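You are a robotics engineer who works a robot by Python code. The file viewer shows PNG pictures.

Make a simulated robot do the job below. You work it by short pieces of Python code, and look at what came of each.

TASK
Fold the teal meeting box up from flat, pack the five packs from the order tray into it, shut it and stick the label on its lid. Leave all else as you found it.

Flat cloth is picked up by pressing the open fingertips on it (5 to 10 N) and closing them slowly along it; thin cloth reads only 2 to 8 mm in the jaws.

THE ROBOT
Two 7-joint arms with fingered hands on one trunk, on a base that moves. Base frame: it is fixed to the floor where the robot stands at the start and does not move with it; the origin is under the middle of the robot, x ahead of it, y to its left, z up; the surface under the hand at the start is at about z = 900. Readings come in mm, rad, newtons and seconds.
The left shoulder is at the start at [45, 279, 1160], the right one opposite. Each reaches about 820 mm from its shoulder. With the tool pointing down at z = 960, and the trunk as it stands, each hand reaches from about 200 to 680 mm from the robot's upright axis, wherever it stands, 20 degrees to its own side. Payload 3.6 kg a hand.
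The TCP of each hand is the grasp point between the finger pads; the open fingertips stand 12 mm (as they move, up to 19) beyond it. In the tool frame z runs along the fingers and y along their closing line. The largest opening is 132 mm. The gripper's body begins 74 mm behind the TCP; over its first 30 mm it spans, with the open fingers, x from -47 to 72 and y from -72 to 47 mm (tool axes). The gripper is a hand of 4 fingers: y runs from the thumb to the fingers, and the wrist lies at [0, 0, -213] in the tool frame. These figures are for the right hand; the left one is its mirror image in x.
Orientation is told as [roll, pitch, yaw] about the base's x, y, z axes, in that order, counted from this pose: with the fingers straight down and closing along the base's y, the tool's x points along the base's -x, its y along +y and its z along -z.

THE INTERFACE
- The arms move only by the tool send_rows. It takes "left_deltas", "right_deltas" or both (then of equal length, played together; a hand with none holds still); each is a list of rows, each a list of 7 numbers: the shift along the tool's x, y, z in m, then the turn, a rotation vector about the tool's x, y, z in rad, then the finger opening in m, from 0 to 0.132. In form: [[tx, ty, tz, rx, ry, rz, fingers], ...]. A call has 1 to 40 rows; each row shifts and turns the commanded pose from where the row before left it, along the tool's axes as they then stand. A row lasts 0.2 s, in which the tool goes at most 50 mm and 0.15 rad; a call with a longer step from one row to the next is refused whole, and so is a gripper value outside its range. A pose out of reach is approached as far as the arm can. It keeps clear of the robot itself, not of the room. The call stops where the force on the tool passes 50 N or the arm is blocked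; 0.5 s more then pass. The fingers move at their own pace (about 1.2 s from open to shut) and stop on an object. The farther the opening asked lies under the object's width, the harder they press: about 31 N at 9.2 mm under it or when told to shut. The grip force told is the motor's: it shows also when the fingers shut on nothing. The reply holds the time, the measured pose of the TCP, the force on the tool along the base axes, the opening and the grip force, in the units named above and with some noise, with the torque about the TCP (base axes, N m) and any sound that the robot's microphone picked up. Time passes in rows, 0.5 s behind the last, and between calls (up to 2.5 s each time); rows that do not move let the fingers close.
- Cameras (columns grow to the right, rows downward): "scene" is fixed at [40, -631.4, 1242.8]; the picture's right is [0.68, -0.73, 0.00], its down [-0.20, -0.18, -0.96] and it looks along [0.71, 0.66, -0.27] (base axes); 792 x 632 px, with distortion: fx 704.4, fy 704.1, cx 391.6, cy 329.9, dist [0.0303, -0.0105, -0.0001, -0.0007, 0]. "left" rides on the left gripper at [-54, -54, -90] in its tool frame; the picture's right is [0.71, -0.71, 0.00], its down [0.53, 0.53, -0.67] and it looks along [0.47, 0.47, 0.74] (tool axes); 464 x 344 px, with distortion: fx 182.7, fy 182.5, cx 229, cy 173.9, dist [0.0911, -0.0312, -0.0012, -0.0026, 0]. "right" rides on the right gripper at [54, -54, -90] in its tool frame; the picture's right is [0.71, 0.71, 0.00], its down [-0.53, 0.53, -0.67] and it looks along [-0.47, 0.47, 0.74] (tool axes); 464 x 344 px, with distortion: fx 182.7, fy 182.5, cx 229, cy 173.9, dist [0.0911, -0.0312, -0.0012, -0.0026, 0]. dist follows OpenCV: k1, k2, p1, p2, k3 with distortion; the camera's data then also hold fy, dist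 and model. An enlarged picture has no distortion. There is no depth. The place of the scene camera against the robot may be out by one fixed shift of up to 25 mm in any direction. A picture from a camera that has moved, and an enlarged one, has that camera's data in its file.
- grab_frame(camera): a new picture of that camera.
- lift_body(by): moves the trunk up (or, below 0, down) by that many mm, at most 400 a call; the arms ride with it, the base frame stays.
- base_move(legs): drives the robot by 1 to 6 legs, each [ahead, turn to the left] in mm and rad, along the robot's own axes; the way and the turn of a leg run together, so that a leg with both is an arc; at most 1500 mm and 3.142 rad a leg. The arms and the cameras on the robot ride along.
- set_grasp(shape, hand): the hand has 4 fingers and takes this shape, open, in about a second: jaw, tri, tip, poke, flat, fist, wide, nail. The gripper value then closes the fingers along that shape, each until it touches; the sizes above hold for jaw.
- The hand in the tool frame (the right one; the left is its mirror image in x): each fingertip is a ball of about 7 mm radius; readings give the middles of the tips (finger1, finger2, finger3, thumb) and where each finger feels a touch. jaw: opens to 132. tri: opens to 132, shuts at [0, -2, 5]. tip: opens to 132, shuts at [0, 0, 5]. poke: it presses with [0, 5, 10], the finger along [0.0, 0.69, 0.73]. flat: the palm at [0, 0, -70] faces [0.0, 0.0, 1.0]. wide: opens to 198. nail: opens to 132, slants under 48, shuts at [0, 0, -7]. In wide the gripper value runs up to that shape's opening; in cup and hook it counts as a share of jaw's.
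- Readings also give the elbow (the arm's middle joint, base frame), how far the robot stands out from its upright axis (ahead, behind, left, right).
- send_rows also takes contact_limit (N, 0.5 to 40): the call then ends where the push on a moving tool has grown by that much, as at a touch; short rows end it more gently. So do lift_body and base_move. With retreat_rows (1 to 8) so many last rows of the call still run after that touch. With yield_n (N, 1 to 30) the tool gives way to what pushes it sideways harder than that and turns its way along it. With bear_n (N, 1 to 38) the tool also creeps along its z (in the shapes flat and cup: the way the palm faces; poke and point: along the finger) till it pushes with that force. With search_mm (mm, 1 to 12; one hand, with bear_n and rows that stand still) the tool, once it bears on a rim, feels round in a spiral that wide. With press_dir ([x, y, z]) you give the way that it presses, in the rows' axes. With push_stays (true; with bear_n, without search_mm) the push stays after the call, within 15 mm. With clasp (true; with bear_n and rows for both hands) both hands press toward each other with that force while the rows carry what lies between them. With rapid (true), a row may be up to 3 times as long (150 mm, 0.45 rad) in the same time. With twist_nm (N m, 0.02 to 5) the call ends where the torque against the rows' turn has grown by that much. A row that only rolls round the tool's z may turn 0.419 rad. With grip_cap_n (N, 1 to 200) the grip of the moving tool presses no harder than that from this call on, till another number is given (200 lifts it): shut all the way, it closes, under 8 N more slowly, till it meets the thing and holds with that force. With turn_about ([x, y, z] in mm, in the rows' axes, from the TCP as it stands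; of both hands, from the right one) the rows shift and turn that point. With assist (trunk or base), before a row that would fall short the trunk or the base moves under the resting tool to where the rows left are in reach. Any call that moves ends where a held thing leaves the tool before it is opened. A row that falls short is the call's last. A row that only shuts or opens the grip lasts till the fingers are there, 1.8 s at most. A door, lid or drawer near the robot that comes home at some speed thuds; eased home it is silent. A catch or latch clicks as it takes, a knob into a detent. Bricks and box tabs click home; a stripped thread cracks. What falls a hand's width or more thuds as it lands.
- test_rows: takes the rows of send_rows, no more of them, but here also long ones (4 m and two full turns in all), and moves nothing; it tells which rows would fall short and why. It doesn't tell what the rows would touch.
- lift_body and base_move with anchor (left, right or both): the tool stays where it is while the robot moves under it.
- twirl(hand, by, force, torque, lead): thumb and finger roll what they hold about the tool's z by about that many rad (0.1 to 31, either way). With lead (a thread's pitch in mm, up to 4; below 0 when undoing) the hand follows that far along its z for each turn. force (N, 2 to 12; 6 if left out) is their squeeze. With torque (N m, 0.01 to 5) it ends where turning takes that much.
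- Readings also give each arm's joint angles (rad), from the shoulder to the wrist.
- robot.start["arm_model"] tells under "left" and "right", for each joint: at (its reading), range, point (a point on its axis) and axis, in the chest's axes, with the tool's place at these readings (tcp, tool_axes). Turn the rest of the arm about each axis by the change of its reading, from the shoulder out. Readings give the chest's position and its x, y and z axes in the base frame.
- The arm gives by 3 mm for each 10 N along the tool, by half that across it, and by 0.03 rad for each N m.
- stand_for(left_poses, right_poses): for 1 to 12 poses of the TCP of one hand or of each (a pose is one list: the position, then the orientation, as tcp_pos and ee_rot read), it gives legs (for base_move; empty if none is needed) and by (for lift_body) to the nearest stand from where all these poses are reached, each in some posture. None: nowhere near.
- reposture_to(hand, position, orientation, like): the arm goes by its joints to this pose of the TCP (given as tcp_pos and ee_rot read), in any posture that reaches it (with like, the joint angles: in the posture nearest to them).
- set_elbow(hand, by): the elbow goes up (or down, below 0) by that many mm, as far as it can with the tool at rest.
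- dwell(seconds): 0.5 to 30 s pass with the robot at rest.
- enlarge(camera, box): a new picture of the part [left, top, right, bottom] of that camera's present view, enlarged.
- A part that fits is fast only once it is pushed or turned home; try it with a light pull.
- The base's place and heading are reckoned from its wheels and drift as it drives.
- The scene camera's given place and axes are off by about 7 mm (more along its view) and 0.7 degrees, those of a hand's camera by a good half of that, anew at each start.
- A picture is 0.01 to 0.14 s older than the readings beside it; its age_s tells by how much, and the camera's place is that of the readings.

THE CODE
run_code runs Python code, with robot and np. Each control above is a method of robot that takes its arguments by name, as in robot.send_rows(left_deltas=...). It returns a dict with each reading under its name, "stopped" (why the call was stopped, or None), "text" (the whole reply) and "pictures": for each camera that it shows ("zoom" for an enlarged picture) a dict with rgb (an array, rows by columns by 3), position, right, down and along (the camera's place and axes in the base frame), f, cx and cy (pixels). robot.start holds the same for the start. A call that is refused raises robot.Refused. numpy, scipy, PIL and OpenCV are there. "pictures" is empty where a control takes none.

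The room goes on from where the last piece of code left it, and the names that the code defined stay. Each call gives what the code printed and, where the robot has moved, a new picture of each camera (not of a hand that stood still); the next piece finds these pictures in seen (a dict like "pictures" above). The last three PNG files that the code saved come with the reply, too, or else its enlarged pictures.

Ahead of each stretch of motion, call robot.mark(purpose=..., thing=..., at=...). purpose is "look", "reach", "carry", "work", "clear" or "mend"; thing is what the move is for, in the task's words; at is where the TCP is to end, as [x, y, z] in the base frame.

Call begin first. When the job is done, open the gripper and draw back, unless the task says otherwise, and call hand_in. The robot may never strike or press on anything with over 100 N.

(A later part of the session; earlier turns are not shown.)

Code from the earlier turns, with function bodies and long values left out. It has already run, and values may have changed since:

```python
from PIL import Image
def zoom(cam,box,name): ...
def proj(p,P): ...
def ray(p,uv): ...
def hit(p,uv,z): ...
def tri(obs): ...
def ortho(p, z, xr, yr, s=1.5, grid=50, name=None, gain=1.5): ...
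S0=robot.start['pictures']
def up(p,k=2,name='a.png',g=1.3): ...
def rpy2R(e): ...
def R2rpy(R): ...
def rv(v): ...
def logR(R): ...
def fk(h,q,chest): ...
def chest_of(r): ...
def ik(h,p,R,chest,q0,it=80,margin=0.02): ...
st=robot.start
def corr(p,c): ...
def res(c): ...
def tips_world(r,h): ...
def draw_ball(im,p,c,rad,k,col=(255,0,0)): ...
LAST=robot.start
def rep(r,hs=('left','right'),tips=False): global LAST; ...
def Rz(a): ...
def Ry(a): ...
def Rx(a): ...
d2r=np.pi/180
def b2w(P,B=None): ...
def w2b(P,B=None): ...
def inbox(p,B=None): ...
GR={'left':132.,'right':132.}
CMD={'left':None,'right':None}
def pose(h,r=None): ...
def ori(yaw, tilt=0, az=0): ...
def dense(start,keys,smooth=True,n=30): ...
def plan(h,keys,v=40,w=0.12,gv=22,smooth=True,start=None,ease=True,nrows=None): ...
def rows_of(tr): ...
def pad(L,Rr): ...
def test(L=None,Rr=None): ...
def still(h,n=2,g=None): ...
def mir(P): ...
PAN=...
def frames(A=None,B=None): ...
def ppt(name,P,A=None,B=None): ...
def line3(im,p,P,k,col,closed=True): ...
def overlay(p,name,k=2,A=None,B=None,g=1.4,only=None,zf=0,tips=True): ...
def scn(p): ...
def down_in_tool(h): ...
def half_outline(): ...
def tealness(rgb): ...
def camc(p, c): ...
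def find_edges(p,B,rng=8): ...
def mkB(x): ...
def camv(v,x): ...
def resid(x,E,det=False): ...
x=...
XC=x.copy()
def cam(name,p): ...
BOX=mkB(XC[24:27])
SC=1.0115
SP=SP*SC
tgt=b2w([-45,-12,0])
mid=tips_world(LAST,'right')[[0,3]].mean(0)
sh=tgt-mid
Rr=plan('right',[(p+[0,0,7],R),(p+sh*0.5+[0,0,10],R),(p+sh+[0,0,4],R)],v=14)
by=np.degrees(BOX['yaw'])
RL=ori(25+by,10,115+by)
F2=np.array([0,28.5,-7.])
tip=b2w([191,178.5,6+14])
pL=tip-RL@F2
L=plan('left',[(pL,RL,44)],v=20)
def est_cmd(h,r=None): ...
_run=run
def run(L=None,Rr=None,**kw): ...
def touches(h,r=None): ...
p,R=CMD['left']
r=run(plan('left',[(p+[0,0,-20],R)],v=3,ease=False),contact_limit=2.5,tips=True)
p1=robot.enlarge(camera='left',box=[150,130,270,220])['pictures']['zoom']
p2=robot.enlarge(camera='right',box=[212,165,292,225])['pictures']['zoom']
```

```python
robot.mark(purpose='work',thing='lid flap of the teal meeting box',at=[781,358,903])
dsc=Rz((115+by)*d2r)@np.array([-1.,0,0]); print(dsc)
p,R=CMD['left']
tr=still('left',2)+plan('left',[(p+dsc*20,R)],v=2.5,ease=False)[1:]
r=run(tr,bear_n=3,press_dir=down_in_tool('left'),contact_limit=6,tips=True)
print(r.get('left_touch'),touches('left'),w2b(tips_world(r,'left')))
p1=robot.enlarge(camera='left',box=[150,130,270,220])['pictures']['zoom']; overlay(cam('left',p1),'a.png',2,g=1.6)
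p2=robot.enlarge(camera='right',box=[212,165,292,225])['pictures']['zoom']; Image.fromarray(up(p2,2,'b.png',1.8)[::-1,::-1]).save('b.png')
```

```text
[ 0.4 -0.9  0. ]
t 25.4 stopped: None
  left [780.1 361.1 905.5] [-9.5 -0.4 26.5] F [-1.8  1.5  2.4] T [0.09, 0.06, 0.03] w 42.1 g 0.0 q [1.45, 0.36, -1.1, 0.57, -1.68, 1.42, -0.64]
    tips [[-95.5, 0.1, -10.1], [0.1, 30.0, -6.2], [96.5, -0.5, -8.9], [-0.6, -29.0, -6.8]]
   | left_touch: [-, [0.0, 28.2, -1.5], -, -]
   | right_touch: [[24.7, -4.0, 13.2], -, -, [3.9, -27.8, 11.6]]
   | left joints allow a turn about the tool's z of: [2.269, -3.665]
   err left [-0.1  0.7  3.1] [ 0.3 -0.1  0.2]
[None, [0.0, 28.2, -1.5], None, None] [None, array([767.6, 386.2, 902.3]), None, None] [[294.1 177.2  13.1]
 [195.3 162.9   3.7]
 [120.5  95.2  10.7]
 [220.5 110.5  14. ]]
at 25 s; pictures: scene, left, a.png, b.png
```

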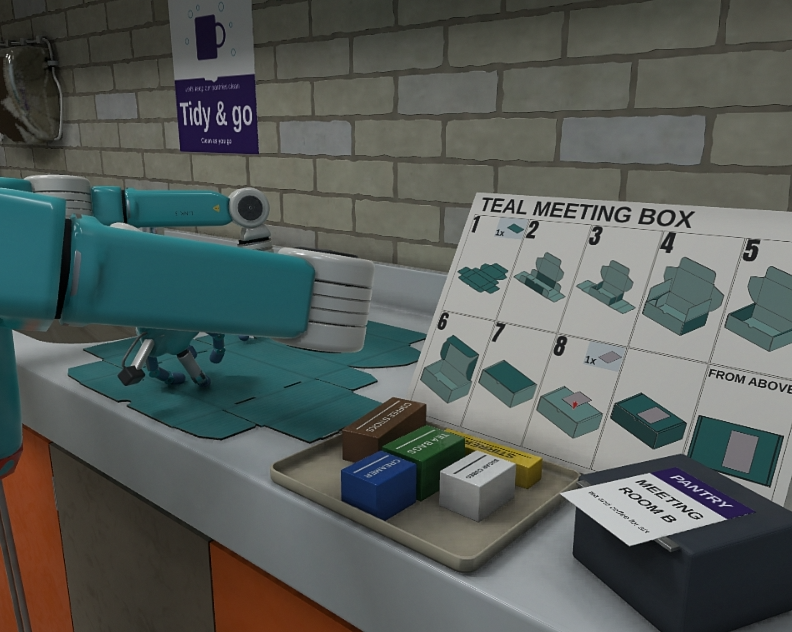

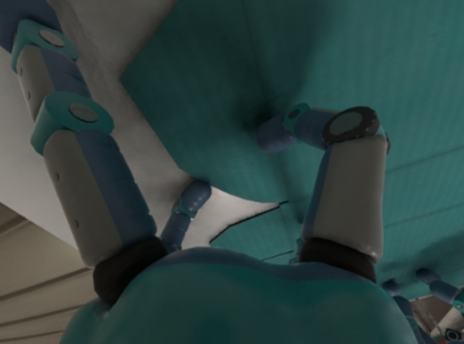

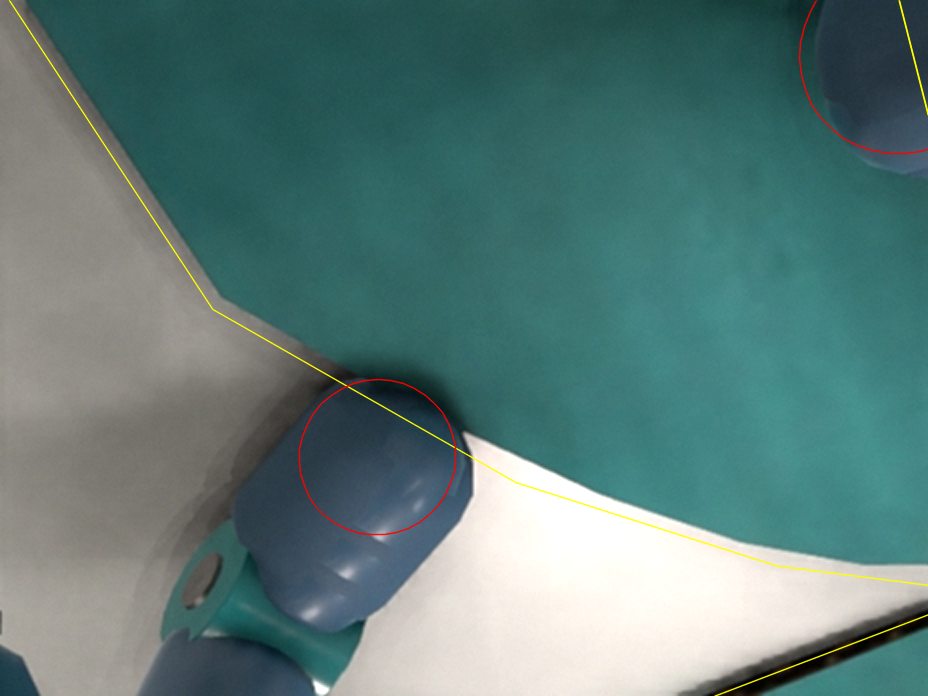

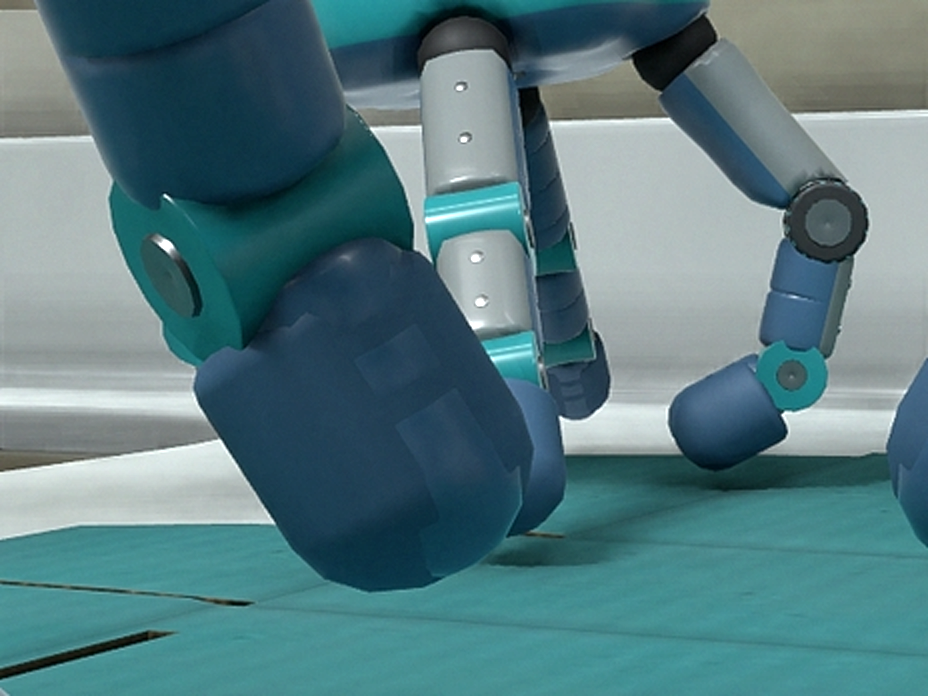

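```python
p2=robot.enlarge(camera='right',box=[240,172,290,210])['pictures']['zoom']; im=overlay(cam('right',p2),'b.png',2,g=1.8); Image.fromarray(im[::-1,::-1]).save('b.png')
p1=robot.enlarge(camera='left',box=[165,165,225,210])['pictures']['zoom']; overlay(cam('left',p1),'a.png',2,g=2.2,only=[])
p1=robot.enlarge(camera='left',box=[245,95,325,155])['pictures']['zoom']; overlay(cam('left',p1),'c.png',2,g=2.2,only=[]);
print(LAST['text'])
```

```text
time_s: 25.4
left_tcp_pos: [780.1, 361.1, 905.5]
left_ee_rot: [-0.165, -0.007, 0.463]
left_contact_force: [-1.8, 1.5, 2.4]
left_wrist_torque: [0.09, 0.06, 0.03]
left_grip_width: 42.1
left_grasp_force: 0.0
left_shape: nail
left_fingertips: [[-95.5, 0.1, -10.1], [0.1, 30.0, -6.2], [96.5, -0.5, -8.9], [-0.6, -29.0, -6.8]]
left_touch: [-, [0.0, 28.2, -1.5], -, -]
left_joint angles: [1.452, 0.356, -1.096, 0.567, -1.684, 1.417, -0.644]
left_elbow: [492.3, 497.4, 1126.7]
right_tcp_pos: [538.0, 211.9, 926.4]
right_ee_rot: [0.509, -0.452, -0.461]
right_contact_force: [-0.2, 0.7, 14.5]
right_still pressing with: 14
right_wrist_torque: [-0.07, 0.11, 0.09]
right_grip_width: 39.5
right_grasp_force: 0.1
right_shape: jaw
right_fingertips: [[26.1, -1.0, 5.9], [0.3, 26.4, 5.8], [-26.1, 0.0, 4.7], [-0.2, -27.1, 4.9]]
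right_touch: [[24.7, -4.0, 13.2], -, -, [3.9, -27.8, 11.6]]
right_joint angles: [1.279, 0.545, -1.29, 2.197, 0.672, -1.525, 0.641]
right_elbow: [473.4, -126.1, 1086.9]
left joints allow a turn about the tool's z of: [2.269, -3.665]
trunk travel left (down, up): [-422.0, 254.0]
robot x, y, heading: [133.5, 222.0, -0.006]
stands out: [741.0, 259.0, 355.0, 408.0]
chest position: [142.0, 221.6, 1144.1]
chest axes: [[0.9996, -0.0035, -0.0293], [0.0035, 1.0, -0.0002], [0.0293, 0.0001, 0.9996]]
at 25 s; pictures: b.png, a.png, c.png
```

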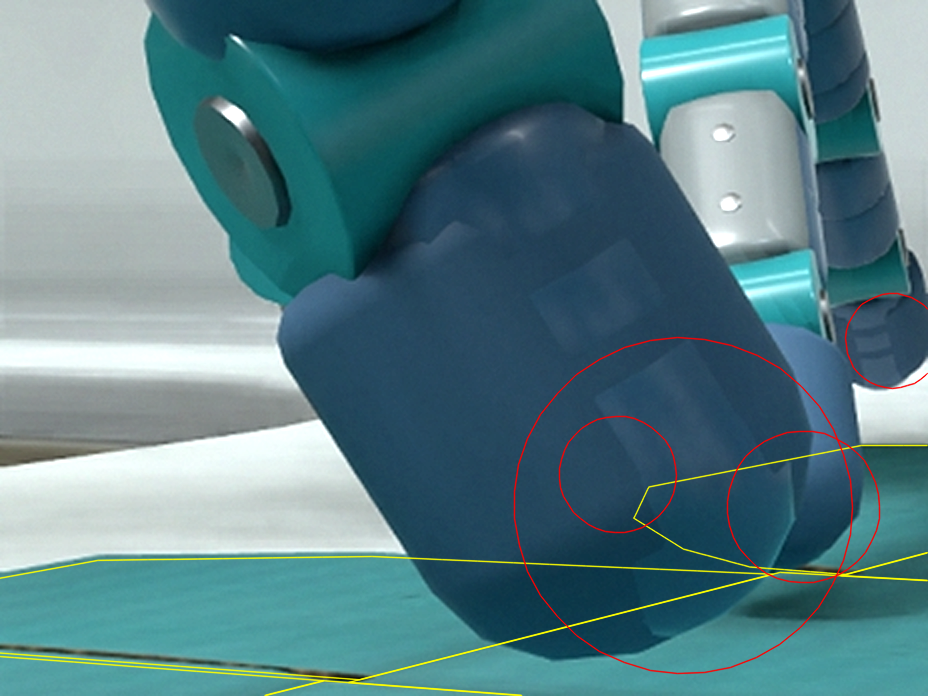

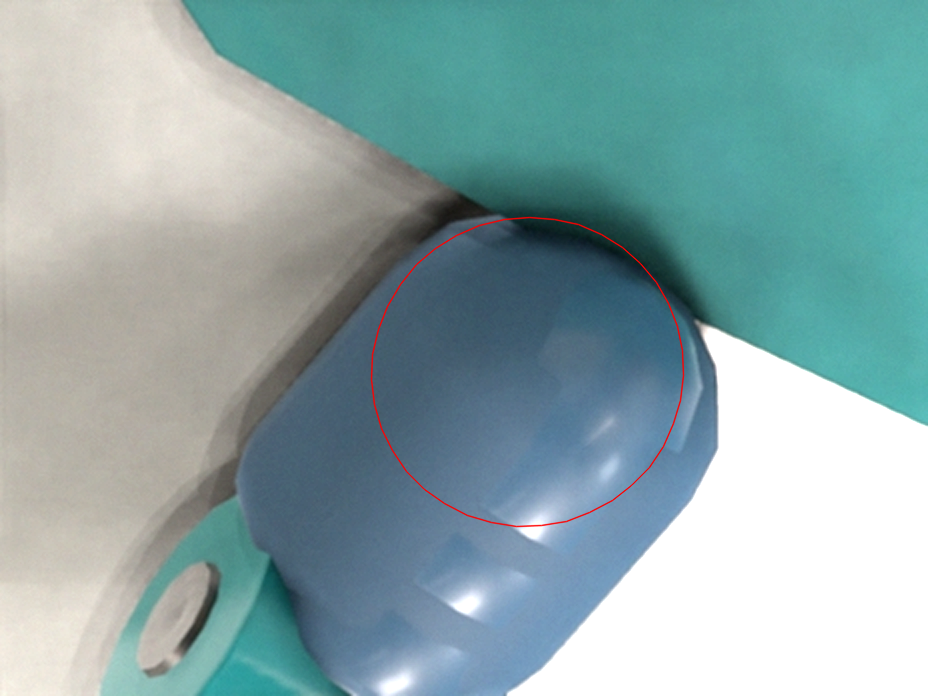

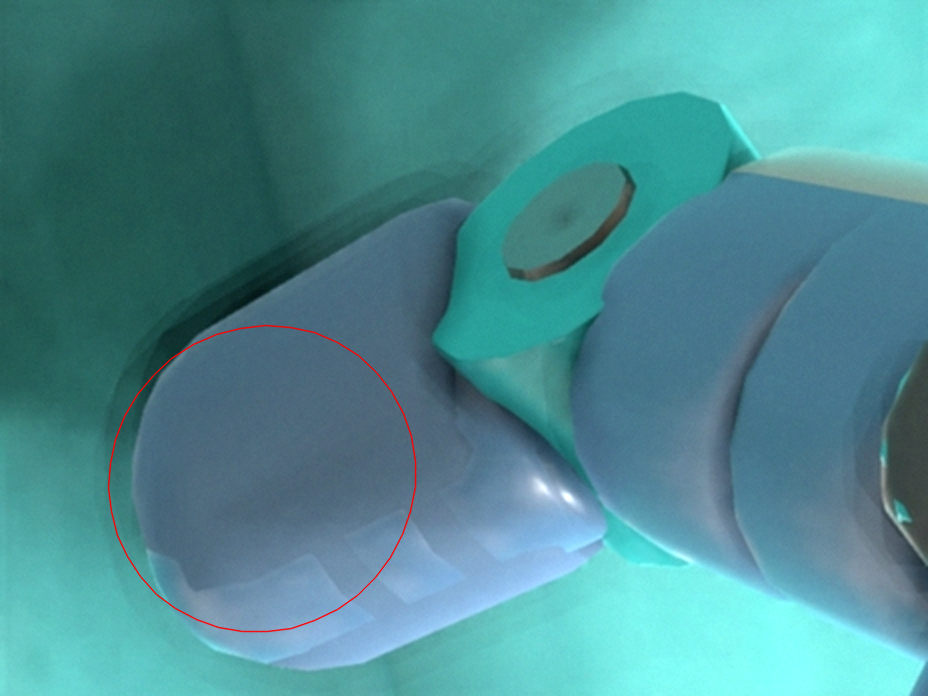

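```python
robot.mark(purpose='mend',thing='lid flap of the teal meeting box',at=[755,410,925])
p,R=pose('left')
RL=ori(205+by,20,115+by); PK=np.array([0,0,5.])
tip=b2w([190,181,5+16]); pL=tip-RL@PK
mid=p+[-25,30,45]
L1=plan('left',[(p+[-3,5,15],R),(mid,ori(70,14,115))],v=25,w=0.14)
r=run(L1)
r=rep(robot.set_grasp(shape='poke',hand='left'),['left'],True); GR['left']=r['left_grip_width']; CMD['left']=est_cmd('left')
print(r['text'])
```

```text
t 27.5 stopped: None
  left [755.6 390.2 949.9] [-10.   10.1  69.3] F [ 0.7 -0.4 -0.4] T [0.03, 0.03, 0.03] w 41.8 g 0.2 q [1.38, 0.62, -1.02, 1.0, -1.64, 1.46, 0.28]
   | right_touch: [[26.2, -3.7, 12.7], -, -, [4.0, -26.7, 11.4]]
   | left joints allow a turn about the tool's z of: [3.142, -2.793]
   err left [ 0.5 -0.9 -0.6] [-0.3  0.1  0.2]
t 29.1 stopped: None
  left [755.6 390.1 950.1] [-10.   10.2  69.3] F [-0.6 -1.1  0.1] T [-0.05, 0.0, -0.01] w 0.0 g 0.0 q [1.38, 0.62, -1.02, 1.0, -1.64, 1.46, 0.28]
    tips [[-16.7, 0.1, -24.6], [-0.4, 18.7, -24.9], [18.1, 0.1, -25.9], [-0.1, 1.1, 5.8]]
   | right_touch: [[25.6, -3.4, 13.3], -, -, [3.9, -26.8, 11.6]]
time_s: 29.1
left_tcp_pos: [755.6, 390.1, 950.1]
left_ee_rot: [-0.174, 0.178, 1.21]
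left_contact_force: [-0.6, -1.1, 0.1]
left_wrist_torque: [-0.05, 0.0, -0.01]
left_grip_width: 0.0
left_grasp_force: 0.0
left_shape: poke
left_fingertips: [[-16.7, 0.1, -24.6], [-0.4, 18.7, -24.9], [18.1, 0.1, -25.9], [-0.1, 1.1, 5.8]]
left_joint angles: [1.382, 0.62, -1.025, 1.005, -1.641, 1.459, 0.279]
left_elbow: [486.0, 582.3, 1132.7]
right_tcp_pos: [537.9, 211.2, 926.3]
right_ee_rot: [0.506, -0.452, -0.462]
right_contact_force: [-1.3, -0.7, 13.5]
right_still pressing with: 14
right_wrist_torque: [-0.17, 0.11, 0.01]
right_grip_width: 38.9
right_grasp_force: 0.0
right_shape: jaw
right_fingertips: [[27.1, -0.1, 5.9], [0.3, 26.4, 5.8], [-26.1, 0.0, 4.7], [-0.1, -25.7, 5.6]]
right_touch: [[25.6, -3.4, 13.3], -, -, [3.9, -26.8, 11.6]]
right_joint angles: [1.279, 0.545, -1.29, 2.199, 0.674, -1.529, 0.642]
right_elbow: [476.4, -128.9, 1087.5]
trunk travel left (down, up): [-422.0, 254.0]
robot x, y, heading: [133.5, 222.0, -0.006]
stands out: [704.0, 258.0, 435.0, 408.0]
chest position: [142.4, 221.4, 1144.1]
chest axes: [[0.9996, -0.0035, -0.0297], [0.0035, 1.0, 0.0], [0.0297, -0.0001, 0.9996]]
at 29 s; pictures: scene, left
```

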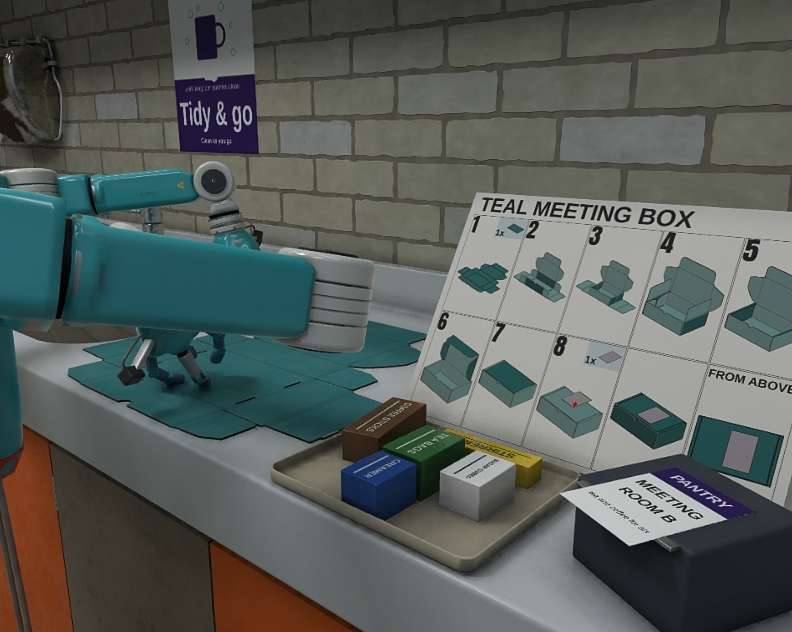

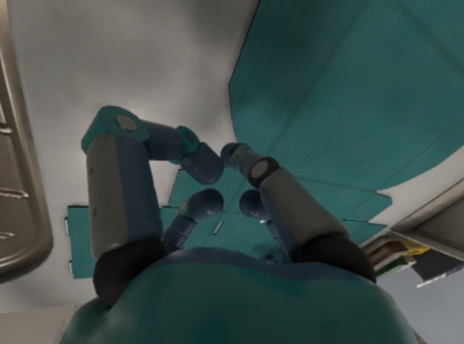

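```python
robot.mark(purpose='reach',thing='lid flap of the teal meeting box',at=[758,408,912])
PK=np.array([0,1.,5.5])
tip=b2w([189,184,5+9]); pL=tip-RL@PK
L=plan('left',[(pL+[0,0,22],ori(150,18,115)),(pL,RL)],v=25,w=0.14)
test(L); r=run(L)
p,R=CMD['left']
r=run(plan('left',[(p+[0,0,-15],R)],v=3,ease=False),contact_limit=2.5,tips=True)
print(touches('left'),w2b(tips_world(r,'left')))
p2=robot.enlarge(camera='right',box=[240,165,310,217])['pictures']['zoom']; im=overlay(cam('right',p2),'b.png',2,g=1.8); Image.fromarray(im[::-1,::-1]).save('b.png')
p1=robot.enlarge(camera='left',box=[180,110,300,200])['pictures']['zoom']; overlay(cam('left',p1),'a.png',2,g=1.6);
```

```text
every row is in reach
left fingertips at the last pose, as now bent (base frame): [[740.0, 412.0, 943.0], [763.0, 405.0, 951.0], [772.0, 428.0, 945.0], [761.0, 409.0, 916.0]]
t 33.2 stopped: None
  left [758.9 410.6 921.5] [  19.7    0.2 -153.7] F [-0.1 -0.7  0.4] T [0.01, 0.0, 0.03] w 0.0 g 0.0 q [1.25, 0.66, -0.92, 1.07, -1.69, 1.37, 2.6]
   | right_touch: [[25.8, -4.1, 12.4], -, -, [4.1, -26.5, 11.9]]
   | left joints allow a turn about the tool's z of: [5.585, -0.349]
   err left [ 0.7 -1.3 -0.3] [ 0.3 -0.  -0.1]
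t 34.8 stopped: stopped in row 5 (left hand): the force on the tool changed by as much as was asked; the commanded pose now lies on the row's line, as far along as the tool got
  left [759.1 412.6 911.2] [  19.7    0.2 -153.8] F [-0.2 -0.6  0.6] T [-0.02, 0.0, -0.01] w 0.0 g 0.1 q [1.23, 0.66, -0.93, 1.06, -1.7, 1.36, 2.59]
    tips [[-18.7, 0.6, -27.5], [-0.1, 19.3, -27.5], [20.8, -0.6, -27.2], [0.9, 1.3, 5.6]]
   | left_touch: [-, -, -, [-1.0, 0.6, 12.0]]
   | right_touch: [[25.7, -4.0, 13.1], -, -, [3.7, -26.4, 12.4]]
   | left joints allow a turn about the tool's z of: [5.585, -0.349]
   | stopped in row 5 (left hand): the force on the tool changed by as much as was asked; the commanded pose now lies on the row's line, as far along as the tool got
   err left [0.2 2.  4.7] [ 0.1  0.  -0.2]
[None, None, None, array([760.3, 408. , 900.1])] [[168.  187.3  34.2]
 [192.2 179.   40.6]
 [203.5 204.7  33.7]
 [190.8 184.8   3.4]]
at 35 s; pictures: scene, left, b.png, a.png
```

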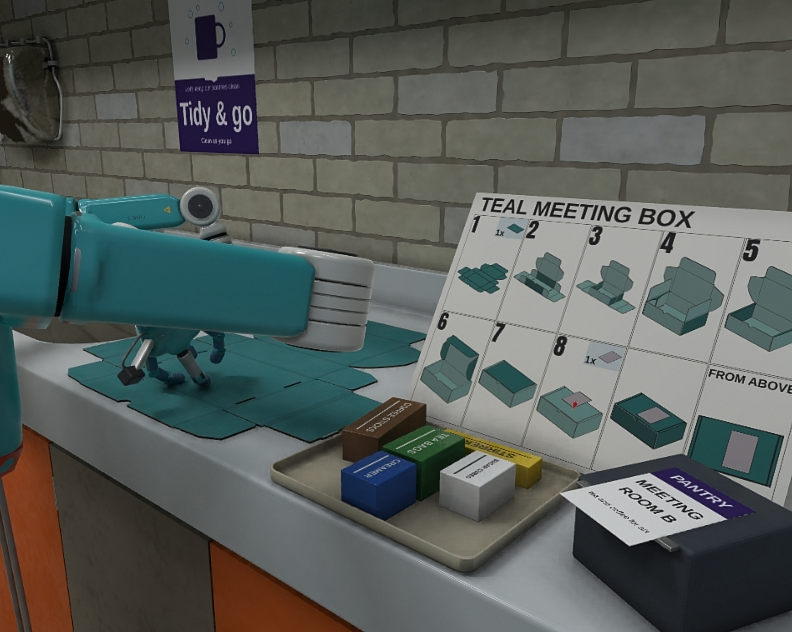

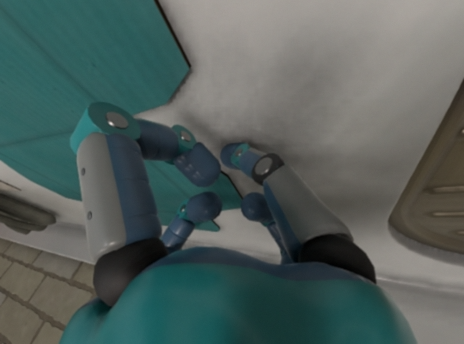

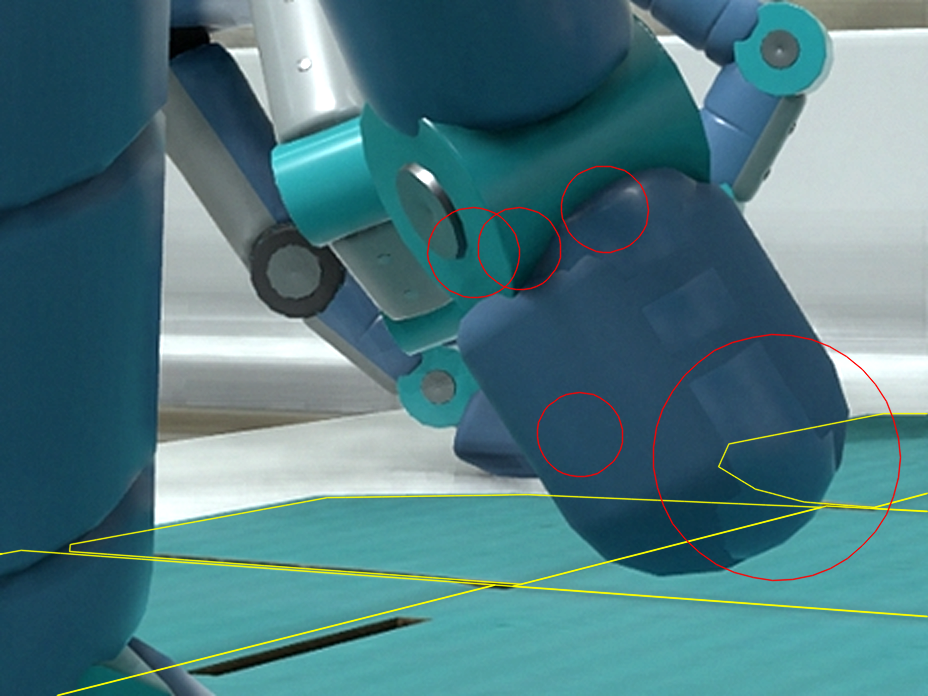

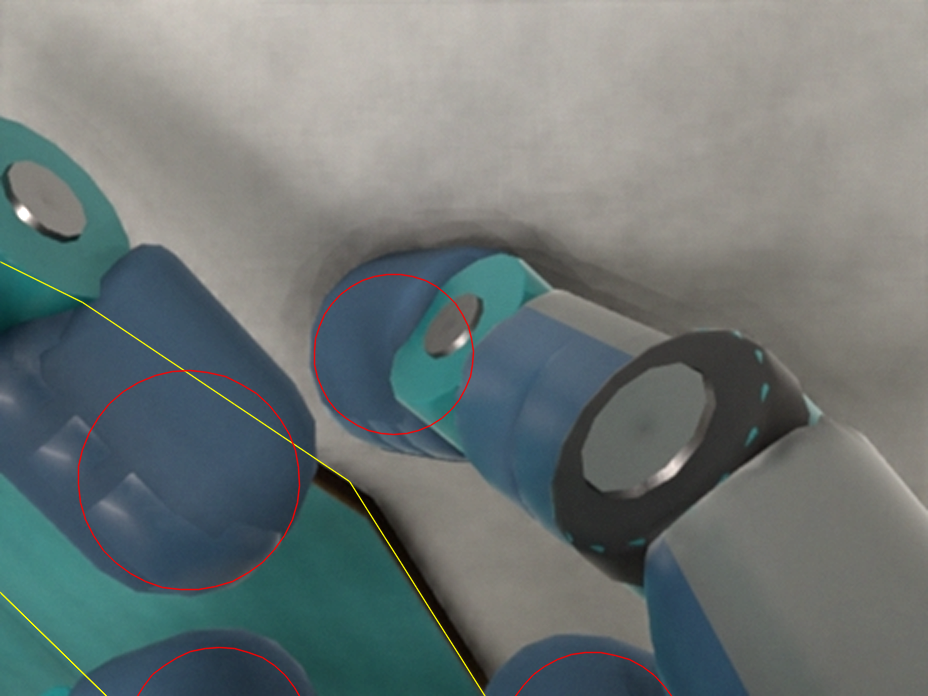

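```python
robot.mark(purpose='work',thing='lid flap of the teal meeting box',at=[769,392,911])
p,R=CMD['left']
tr=still('left',3)+plan('left',[(p+dsc*21,R)],v=2.5,ease=False)[1:]+[]
r=run(tr,bear_n=5,press_dir=down_in_tool('left'),contact_limit=9,tips=True)
print(touches('left'),w2b(tips_world(r,'left')))
p1=robot.enlarge(camera='left',box=[180,110,300,200])['pictures']['zoom']; overlay(cam('left',p1),'a.png',2,g=1.6);
```

```text
t 37.6 stopped: None
  left [768.8 393.2 912.6] [  20.     0.3 -153.7] F [-1.3  0.9  6.6] T [0.0, 0.01, 0.02] w 0.0 g 0.1 q [1.26, 0.6, -0.94, 0.98, -1.71, 1.35, 2.58]
    tips [[-18.7, 0.6, -27.5], [-0.1, 19.3, -27.5], [20.8, -0.6, -27.2], [0.0, -0.2, 6.0]]
   | left_touch: [-, -, -, [-0.9, 0.3, 12.9]]
   | right_touch: [[26.0, -3.9, 14.0], -, -, [4.1, -27.1, 11.7]]
   | left joints allow a turn about the tool's z of: [5.585, -0.349]
   err left [ 0.3 -0.6  1.4] [-0.3 -0.3  0.1]
[None, None, None, array([770.1, 388.6, 900.6])] [[177.1 167.7  35.6]
 [201.3 159.5  42. ]
 [212.5 185.2  35.1]
 [198.7 165.9   3.9]]
at 38 s; pictures: scene, left, a.png
```

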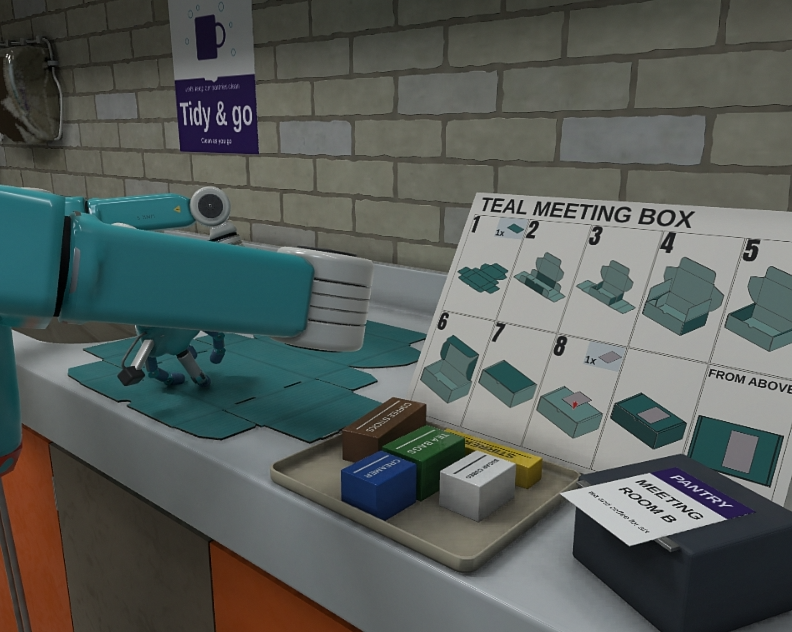

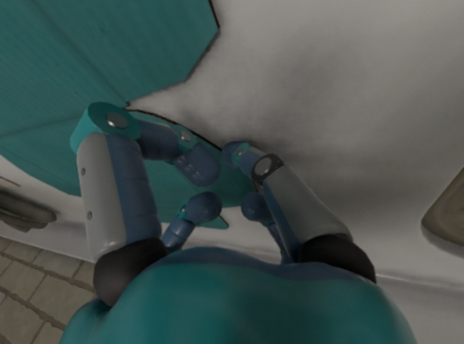

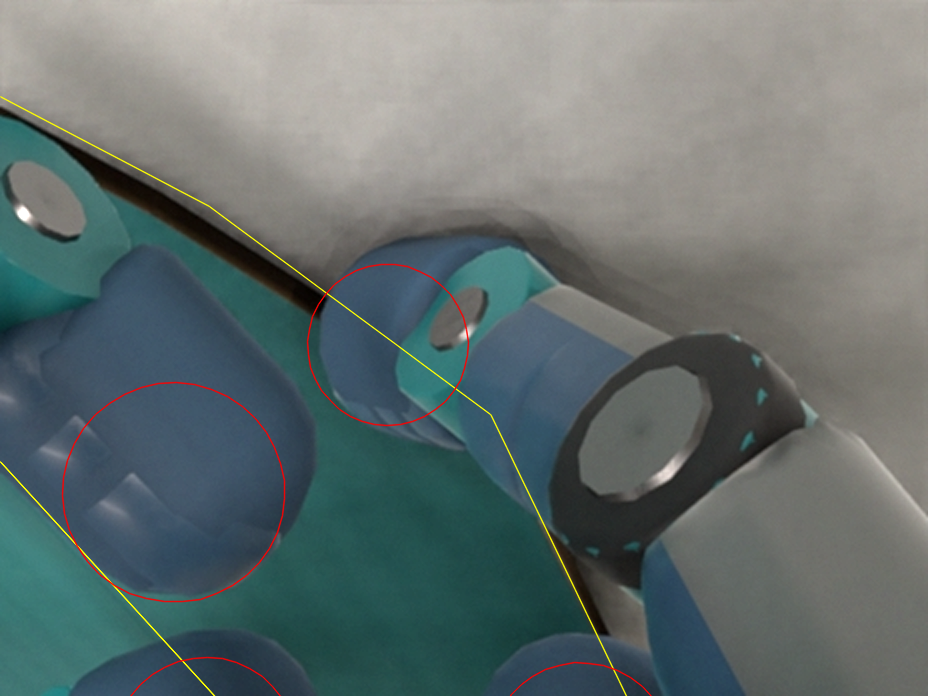

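```python
p,R=CMD['left']
tr=plan('left',[(p+dsc*6,R)],v=1.5,ease=False)
r=run(tr,bear_n=5,press_dir=down_in_tool('left'),contact_limit=9,tips=True)
print(touches('left'),w2b(tips_world(r,'left')))
p1=robot.enlarge(camera='left',box=[140,90,300,210])['pictures']['zoom']; overlay(cam('left',p1),'a.png',2,g=1.6);
p2=robot.enlarge(camera='right',box=[225,160,315,227])['pictures']['zoom']; im=overlay(cam('right',p2),'b.png',2,g=1.8,tips=False); Image.fromarray(im[::-1,::-1]).save('b.png')
```

```text
t 38.9 stopped: None
  left [768.9 388.  913.1] [  19.8    0.2 -153.7] F [-1.8  2.9  5.1] T [0.04, 0.02, 0.0] w 0.0 g 0.0 q [1.28, 0.58, -0.94, 0.96, -1.71, 1.35, 2.58]
    tips [[-18.7, 0.6, -27.5], [-0.1, 19.3, -27.5], [20.8, -0.6, -27.2], [0.4, -1.8, 6.1]]
   | left_touch: [-, -, -, [0.7, -0.7, 12.3]]
   | right_touch: [[25.7, -4.1, 13.4], -, -, [4.4, -26.8, 11.9]]
   | left joints allow a turn about the tool's z of: [5.585, -0.349]
   err left [-2.9  0.6  2.4] [0.2 0.2 0.1]
[None, None, None, array([771.1, 385.2, 901.3])] [[177.1 162.4  36.1]
 [201.4 154.2  42.5]
 [212.5 179.9  35.6]
 [198.4 162.2   3.8]]
at 39 s; pictures: scene, left, a.png, b.png
```

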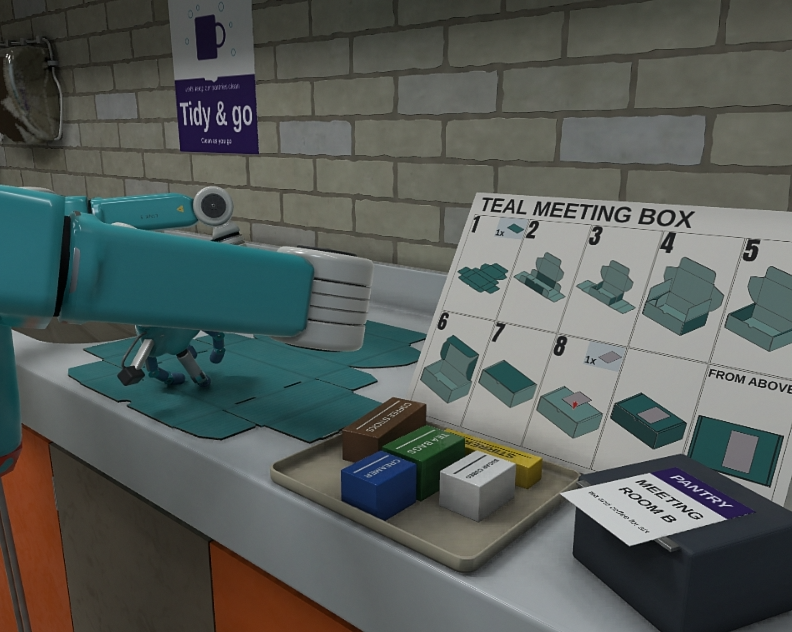

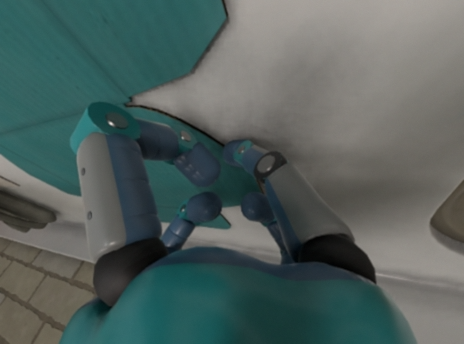

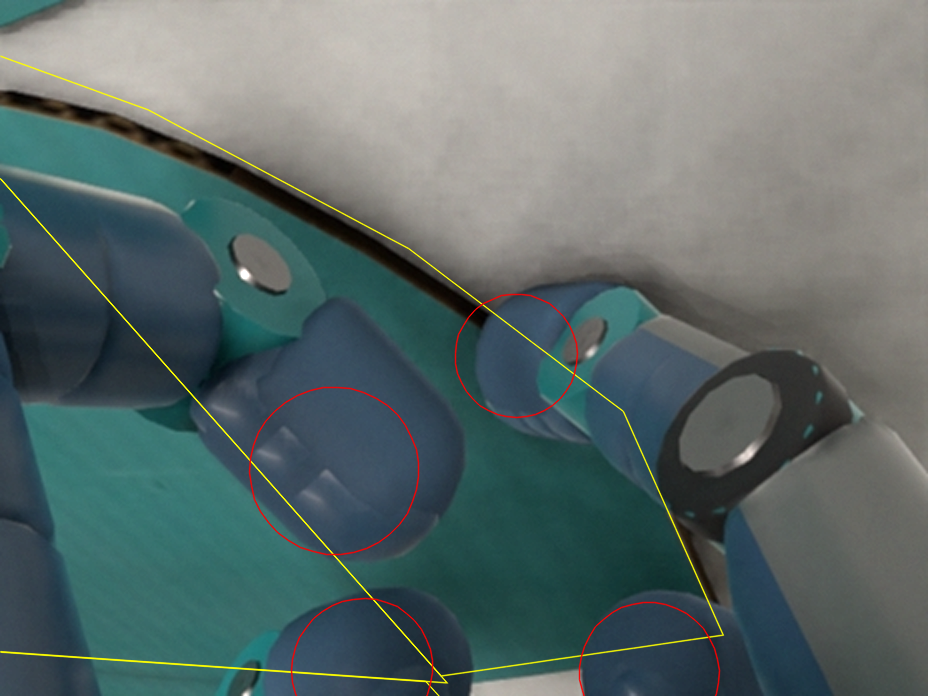

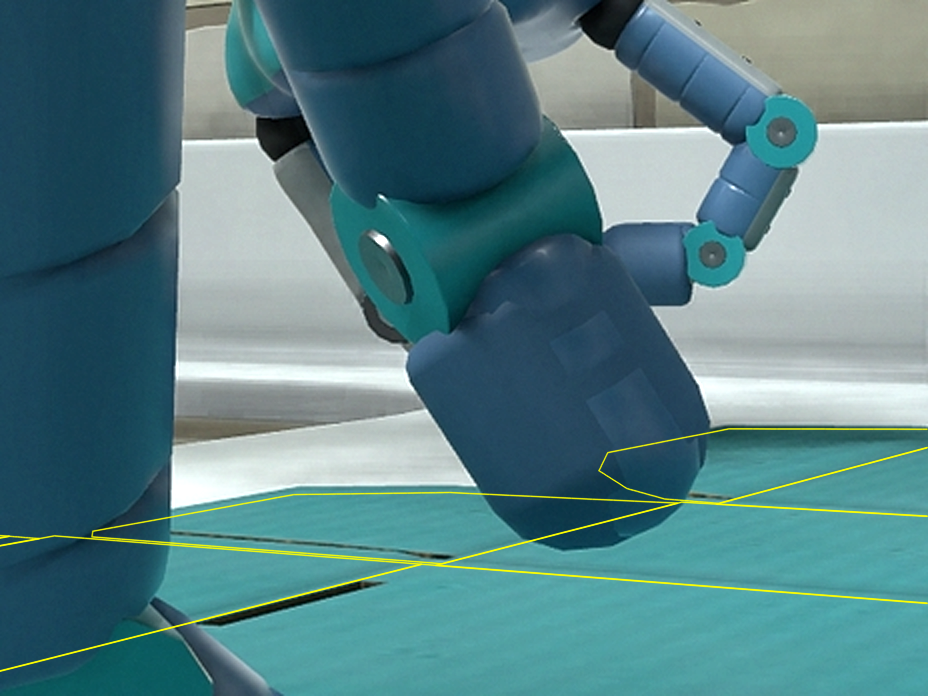

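```python
FB=np.array([34.,-75.]); FL=np.array([45.,30.,17.]); FK_=0.87
_th=np.linspace(0,1.7,200)
def _chain(a,th):
    an=np.array([a,a-th,a-th-FK_*th]); return np.vstack([FB,FB+np.cumsum(np.stack([np.sin(an),np.cos(an)],1)*FL[:,None],0)])
_ends=np.array([_chain(0,t)[-1]-FB for t in _th]); _len=np.linalg.norm(_ends,axis=1); _dir=np.arctan2(_ends[:,0],_ends[:,1])
def finger(r,z):
    d=np.array([r,z])-FB; L=min(np.linalg.norm(d),_len[0]); th=np.interp(-L,-_len,_th); a=np.arctan2(d[0],d[1])-np.interp(th,_th,_dir)
    C=_chain(a,th); C[1:]+= (np.array([r,z])-C[-1])*np.array([.4,.7,1])[:,None]; return C
def shape_tips(shape,w):
    r=w/2+7
    if shape=='jaw': return [(r,5)]*4
    if shape=='flat': return [(35,12)]*4
    if shape=='poke': return [(19,-27),(19,-27),(19,-27),(-1,5.5)]
    if shape=='tip': return [(96,-9),(r,5),(96,-9),(r,5)]
    if shape=='nail': z=-7 if w<48 else 5; return [(96,-9),(r,z),(96,-9),(r,z)]
def hand_pts(h,shape,w):
    # spheres (x,y,z,radius) in the tool frame, with labels
    sx=1 if h=='right' else -1; dirs=[(sx,0),(0,1),(-sx,0),(0,-1)]; out=[];lab=[]
    for i,((r,z),d) in enumerate(zip(shape_tips(shape,w),dirs)):
        C=finger(r,z); nm=['f1','f2','f3','th'][i]
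        for j in range(3):
            for s in np.linspace(0,1,[6,4,3][j],endpoint=False):
                c=C[j]+(C[j+1]-C[j])*s; out.append((d[0]*c[0],d[1]*c[0],c[1],[9.5,8.5,7.5][j])); lab.append(nm+'.'+'PMD'[j])
        out.append((d[0]*r,d[1]*r,z,7)); lab.append(nm+'.tip')
    for z in (-84,-104):
        for a in np.arange(0,360,30): out.append((35*np.cos(a*d2r),35*np.sin(a*d2r),z,12)); lab.append('palm')
    out.append((0,0,-95,25)); lab.append('palm')
    for z in (-140,-165,-190): out.append((0,0,z,42)); lab.append('neck')
    out.append((0,0,-213,55)); lab.append('wrist')
    out.append((59*sx,-59,-97,17)); lab.append('cam'); out.append((45*sx,-45,-105,10)); lab.append('cam')
    return np.array(out,float),lab
def poly_dist(Q,poly):
    # signed 2D distance (>0 outside)
    poly=np.array(poly,float); a=poly; b=np.roll(poly,-1,0); d=b-a
    t=np.clip(((Q[:,None]-a)*d).sum(-1)/(d*d).sum(-1),0,1); dist=np.linalg.norm(Q[:,None]-a-t[...,None]*d,axis=-1).min(1)
    with np.errstate(divide='ignore',invalid='ignore'):
        cr=((a[:,1]>Q[:,None,1])!=(b[:,1]>Q[:,None,1]))&(Q[:,None,0]<a[:,0]+(Q[:,None,1]-a[:,1])*d[:,0]/d[:,1])
    return np.where(cr.sum(1)%2==1,-dist,dist)
TZ=899.6
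def edge_x(y): return 413-(y-217)*np.tan(2.3*d2r)
def clear(h,p,R,shape,w,A=None,B=None,lim=12,F=None,skip=()):
    S,lab=hand_pts(h,shape,w); W=S[:,:3]@R.T+p; out=[]
    F=F or frames(A,B)
    for n,(par,hp,ax,poly) in PAN.items():
        if n in skip: continue
        Rn,t=F[n]; Q=(W-t)@Rn; d2=np.maximum(poly_dist(Q[:,:2],poly),0); dz=np.maximum(np.abs(Q[:,2]+1.5)-1.5,0)
        d=np.hypot(d2,dz)-S[:,3]; seenl=set()
        for i in np.argsort(d):
            if d[i]>lim or len(seenl)>=2: break
            key=lab[i].split('.')[0]+('t' if lab[i].endswith('tip') else '')
            if key not in seenl: seenl.add(key); out.append((round(d[i],1),lab[i],n))
    dx=np.maximum(edge_x(W[:,1])-W[:,0],0); dz=W[:,2]-TZ; d=np.where(dz>0,np.hypot(dx,dz),np.where(dx>0,dx,dz))-S[:,3]; i=np.argmin(d)
    if d[i]<lim: out.append((round(d[i],1),lab[i],'table'))
    return sorted(out)
def cs(*a,n=6,**k): return ' '.join('%s-%s:%.0f'%(l,pn,d) for d,l,pn in clear(*a,**k)[:n])
def hh(pl,Rl,sl,wl,pr,Rr,sr,wr):
    A,la=hand_pts('left',sl,wl); B,lb=hand_pts('right',sr,wr); Wa=A[:,:3]@Rl.T+pl; Wb=B[:,:3]@Rr.T+pr
    D=np.linalg.norm(Wa[:,None]-Wb,axis=-1)-A[:,3:4]-B[:,3]; i,j=np.unravel_index(D.argmin(),D.shape); return round(D[i,j]),la[i],lb[j]
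def draw_hand(im,cp,h,shape,w,k,pr=None,col=(255,120,0)):
    p,R=pr or pose(h); S,lab=hand_pts(h,shape,w)
    for s in S:
        c=R@s[:3]+p; d=c-cp['position']
        if d@cp['along']>max(0.5*np.linalg.norm(d),s[3]*1.5): draw_ball(im,cp,c,s[3],k,col)
p=cam('scene',robot.enlarge(camera='scene',box=[100,300,260,428])['pictures']['zoom']); im=overlay(p,'c.png',1.3,g=1.7,tips=False); draw_hand(im,p,'right','jaw',39,1.3); Image.fromarray(im).save('c.png')
p=cam('right',robot.enlarge(camera='right',box=[200,170,330,268])['pictures']['zoom']); im=overlay(p,'b.png',2,g=1.7,tips=False,only=[]); draw_hand(im,p,'left','poke',0,2); Image.fromarray(im[::-1,::-1]).save('b.png')
print(cs('left',*pose('left'),'poke',0),'|',cs('right',*pose('right'),'jaw',39))
for w in (0,40,80,110,132):
    C=finger(w/2+7,5); d=C[3]-C[2]; print(w,C[1],C[2],round(np.degrees(np.arctan2(-d[0],d[1]))))
```

```text
th.tip-fL:-2 th.D-fL:0 th.tip-table:2 | f1.D-base:1 f1.tip-base:1 f1.D-front:3 f1.tip-table:4
0 [ 36.3 -30.1] [21.4 -4. ] 58
40 [ 50.7 -33.2] [40.9 -4.8] 55
80 [ 59.9 -38.2] [57.6 -8.3] 39
110 [ 63.2 -40.7] [ 67.6 -11.1] 19
132 [ 62.7 -40.3] [ 72.6 -12. ] -2
at 39 s; pictures: c.png, b.png
```

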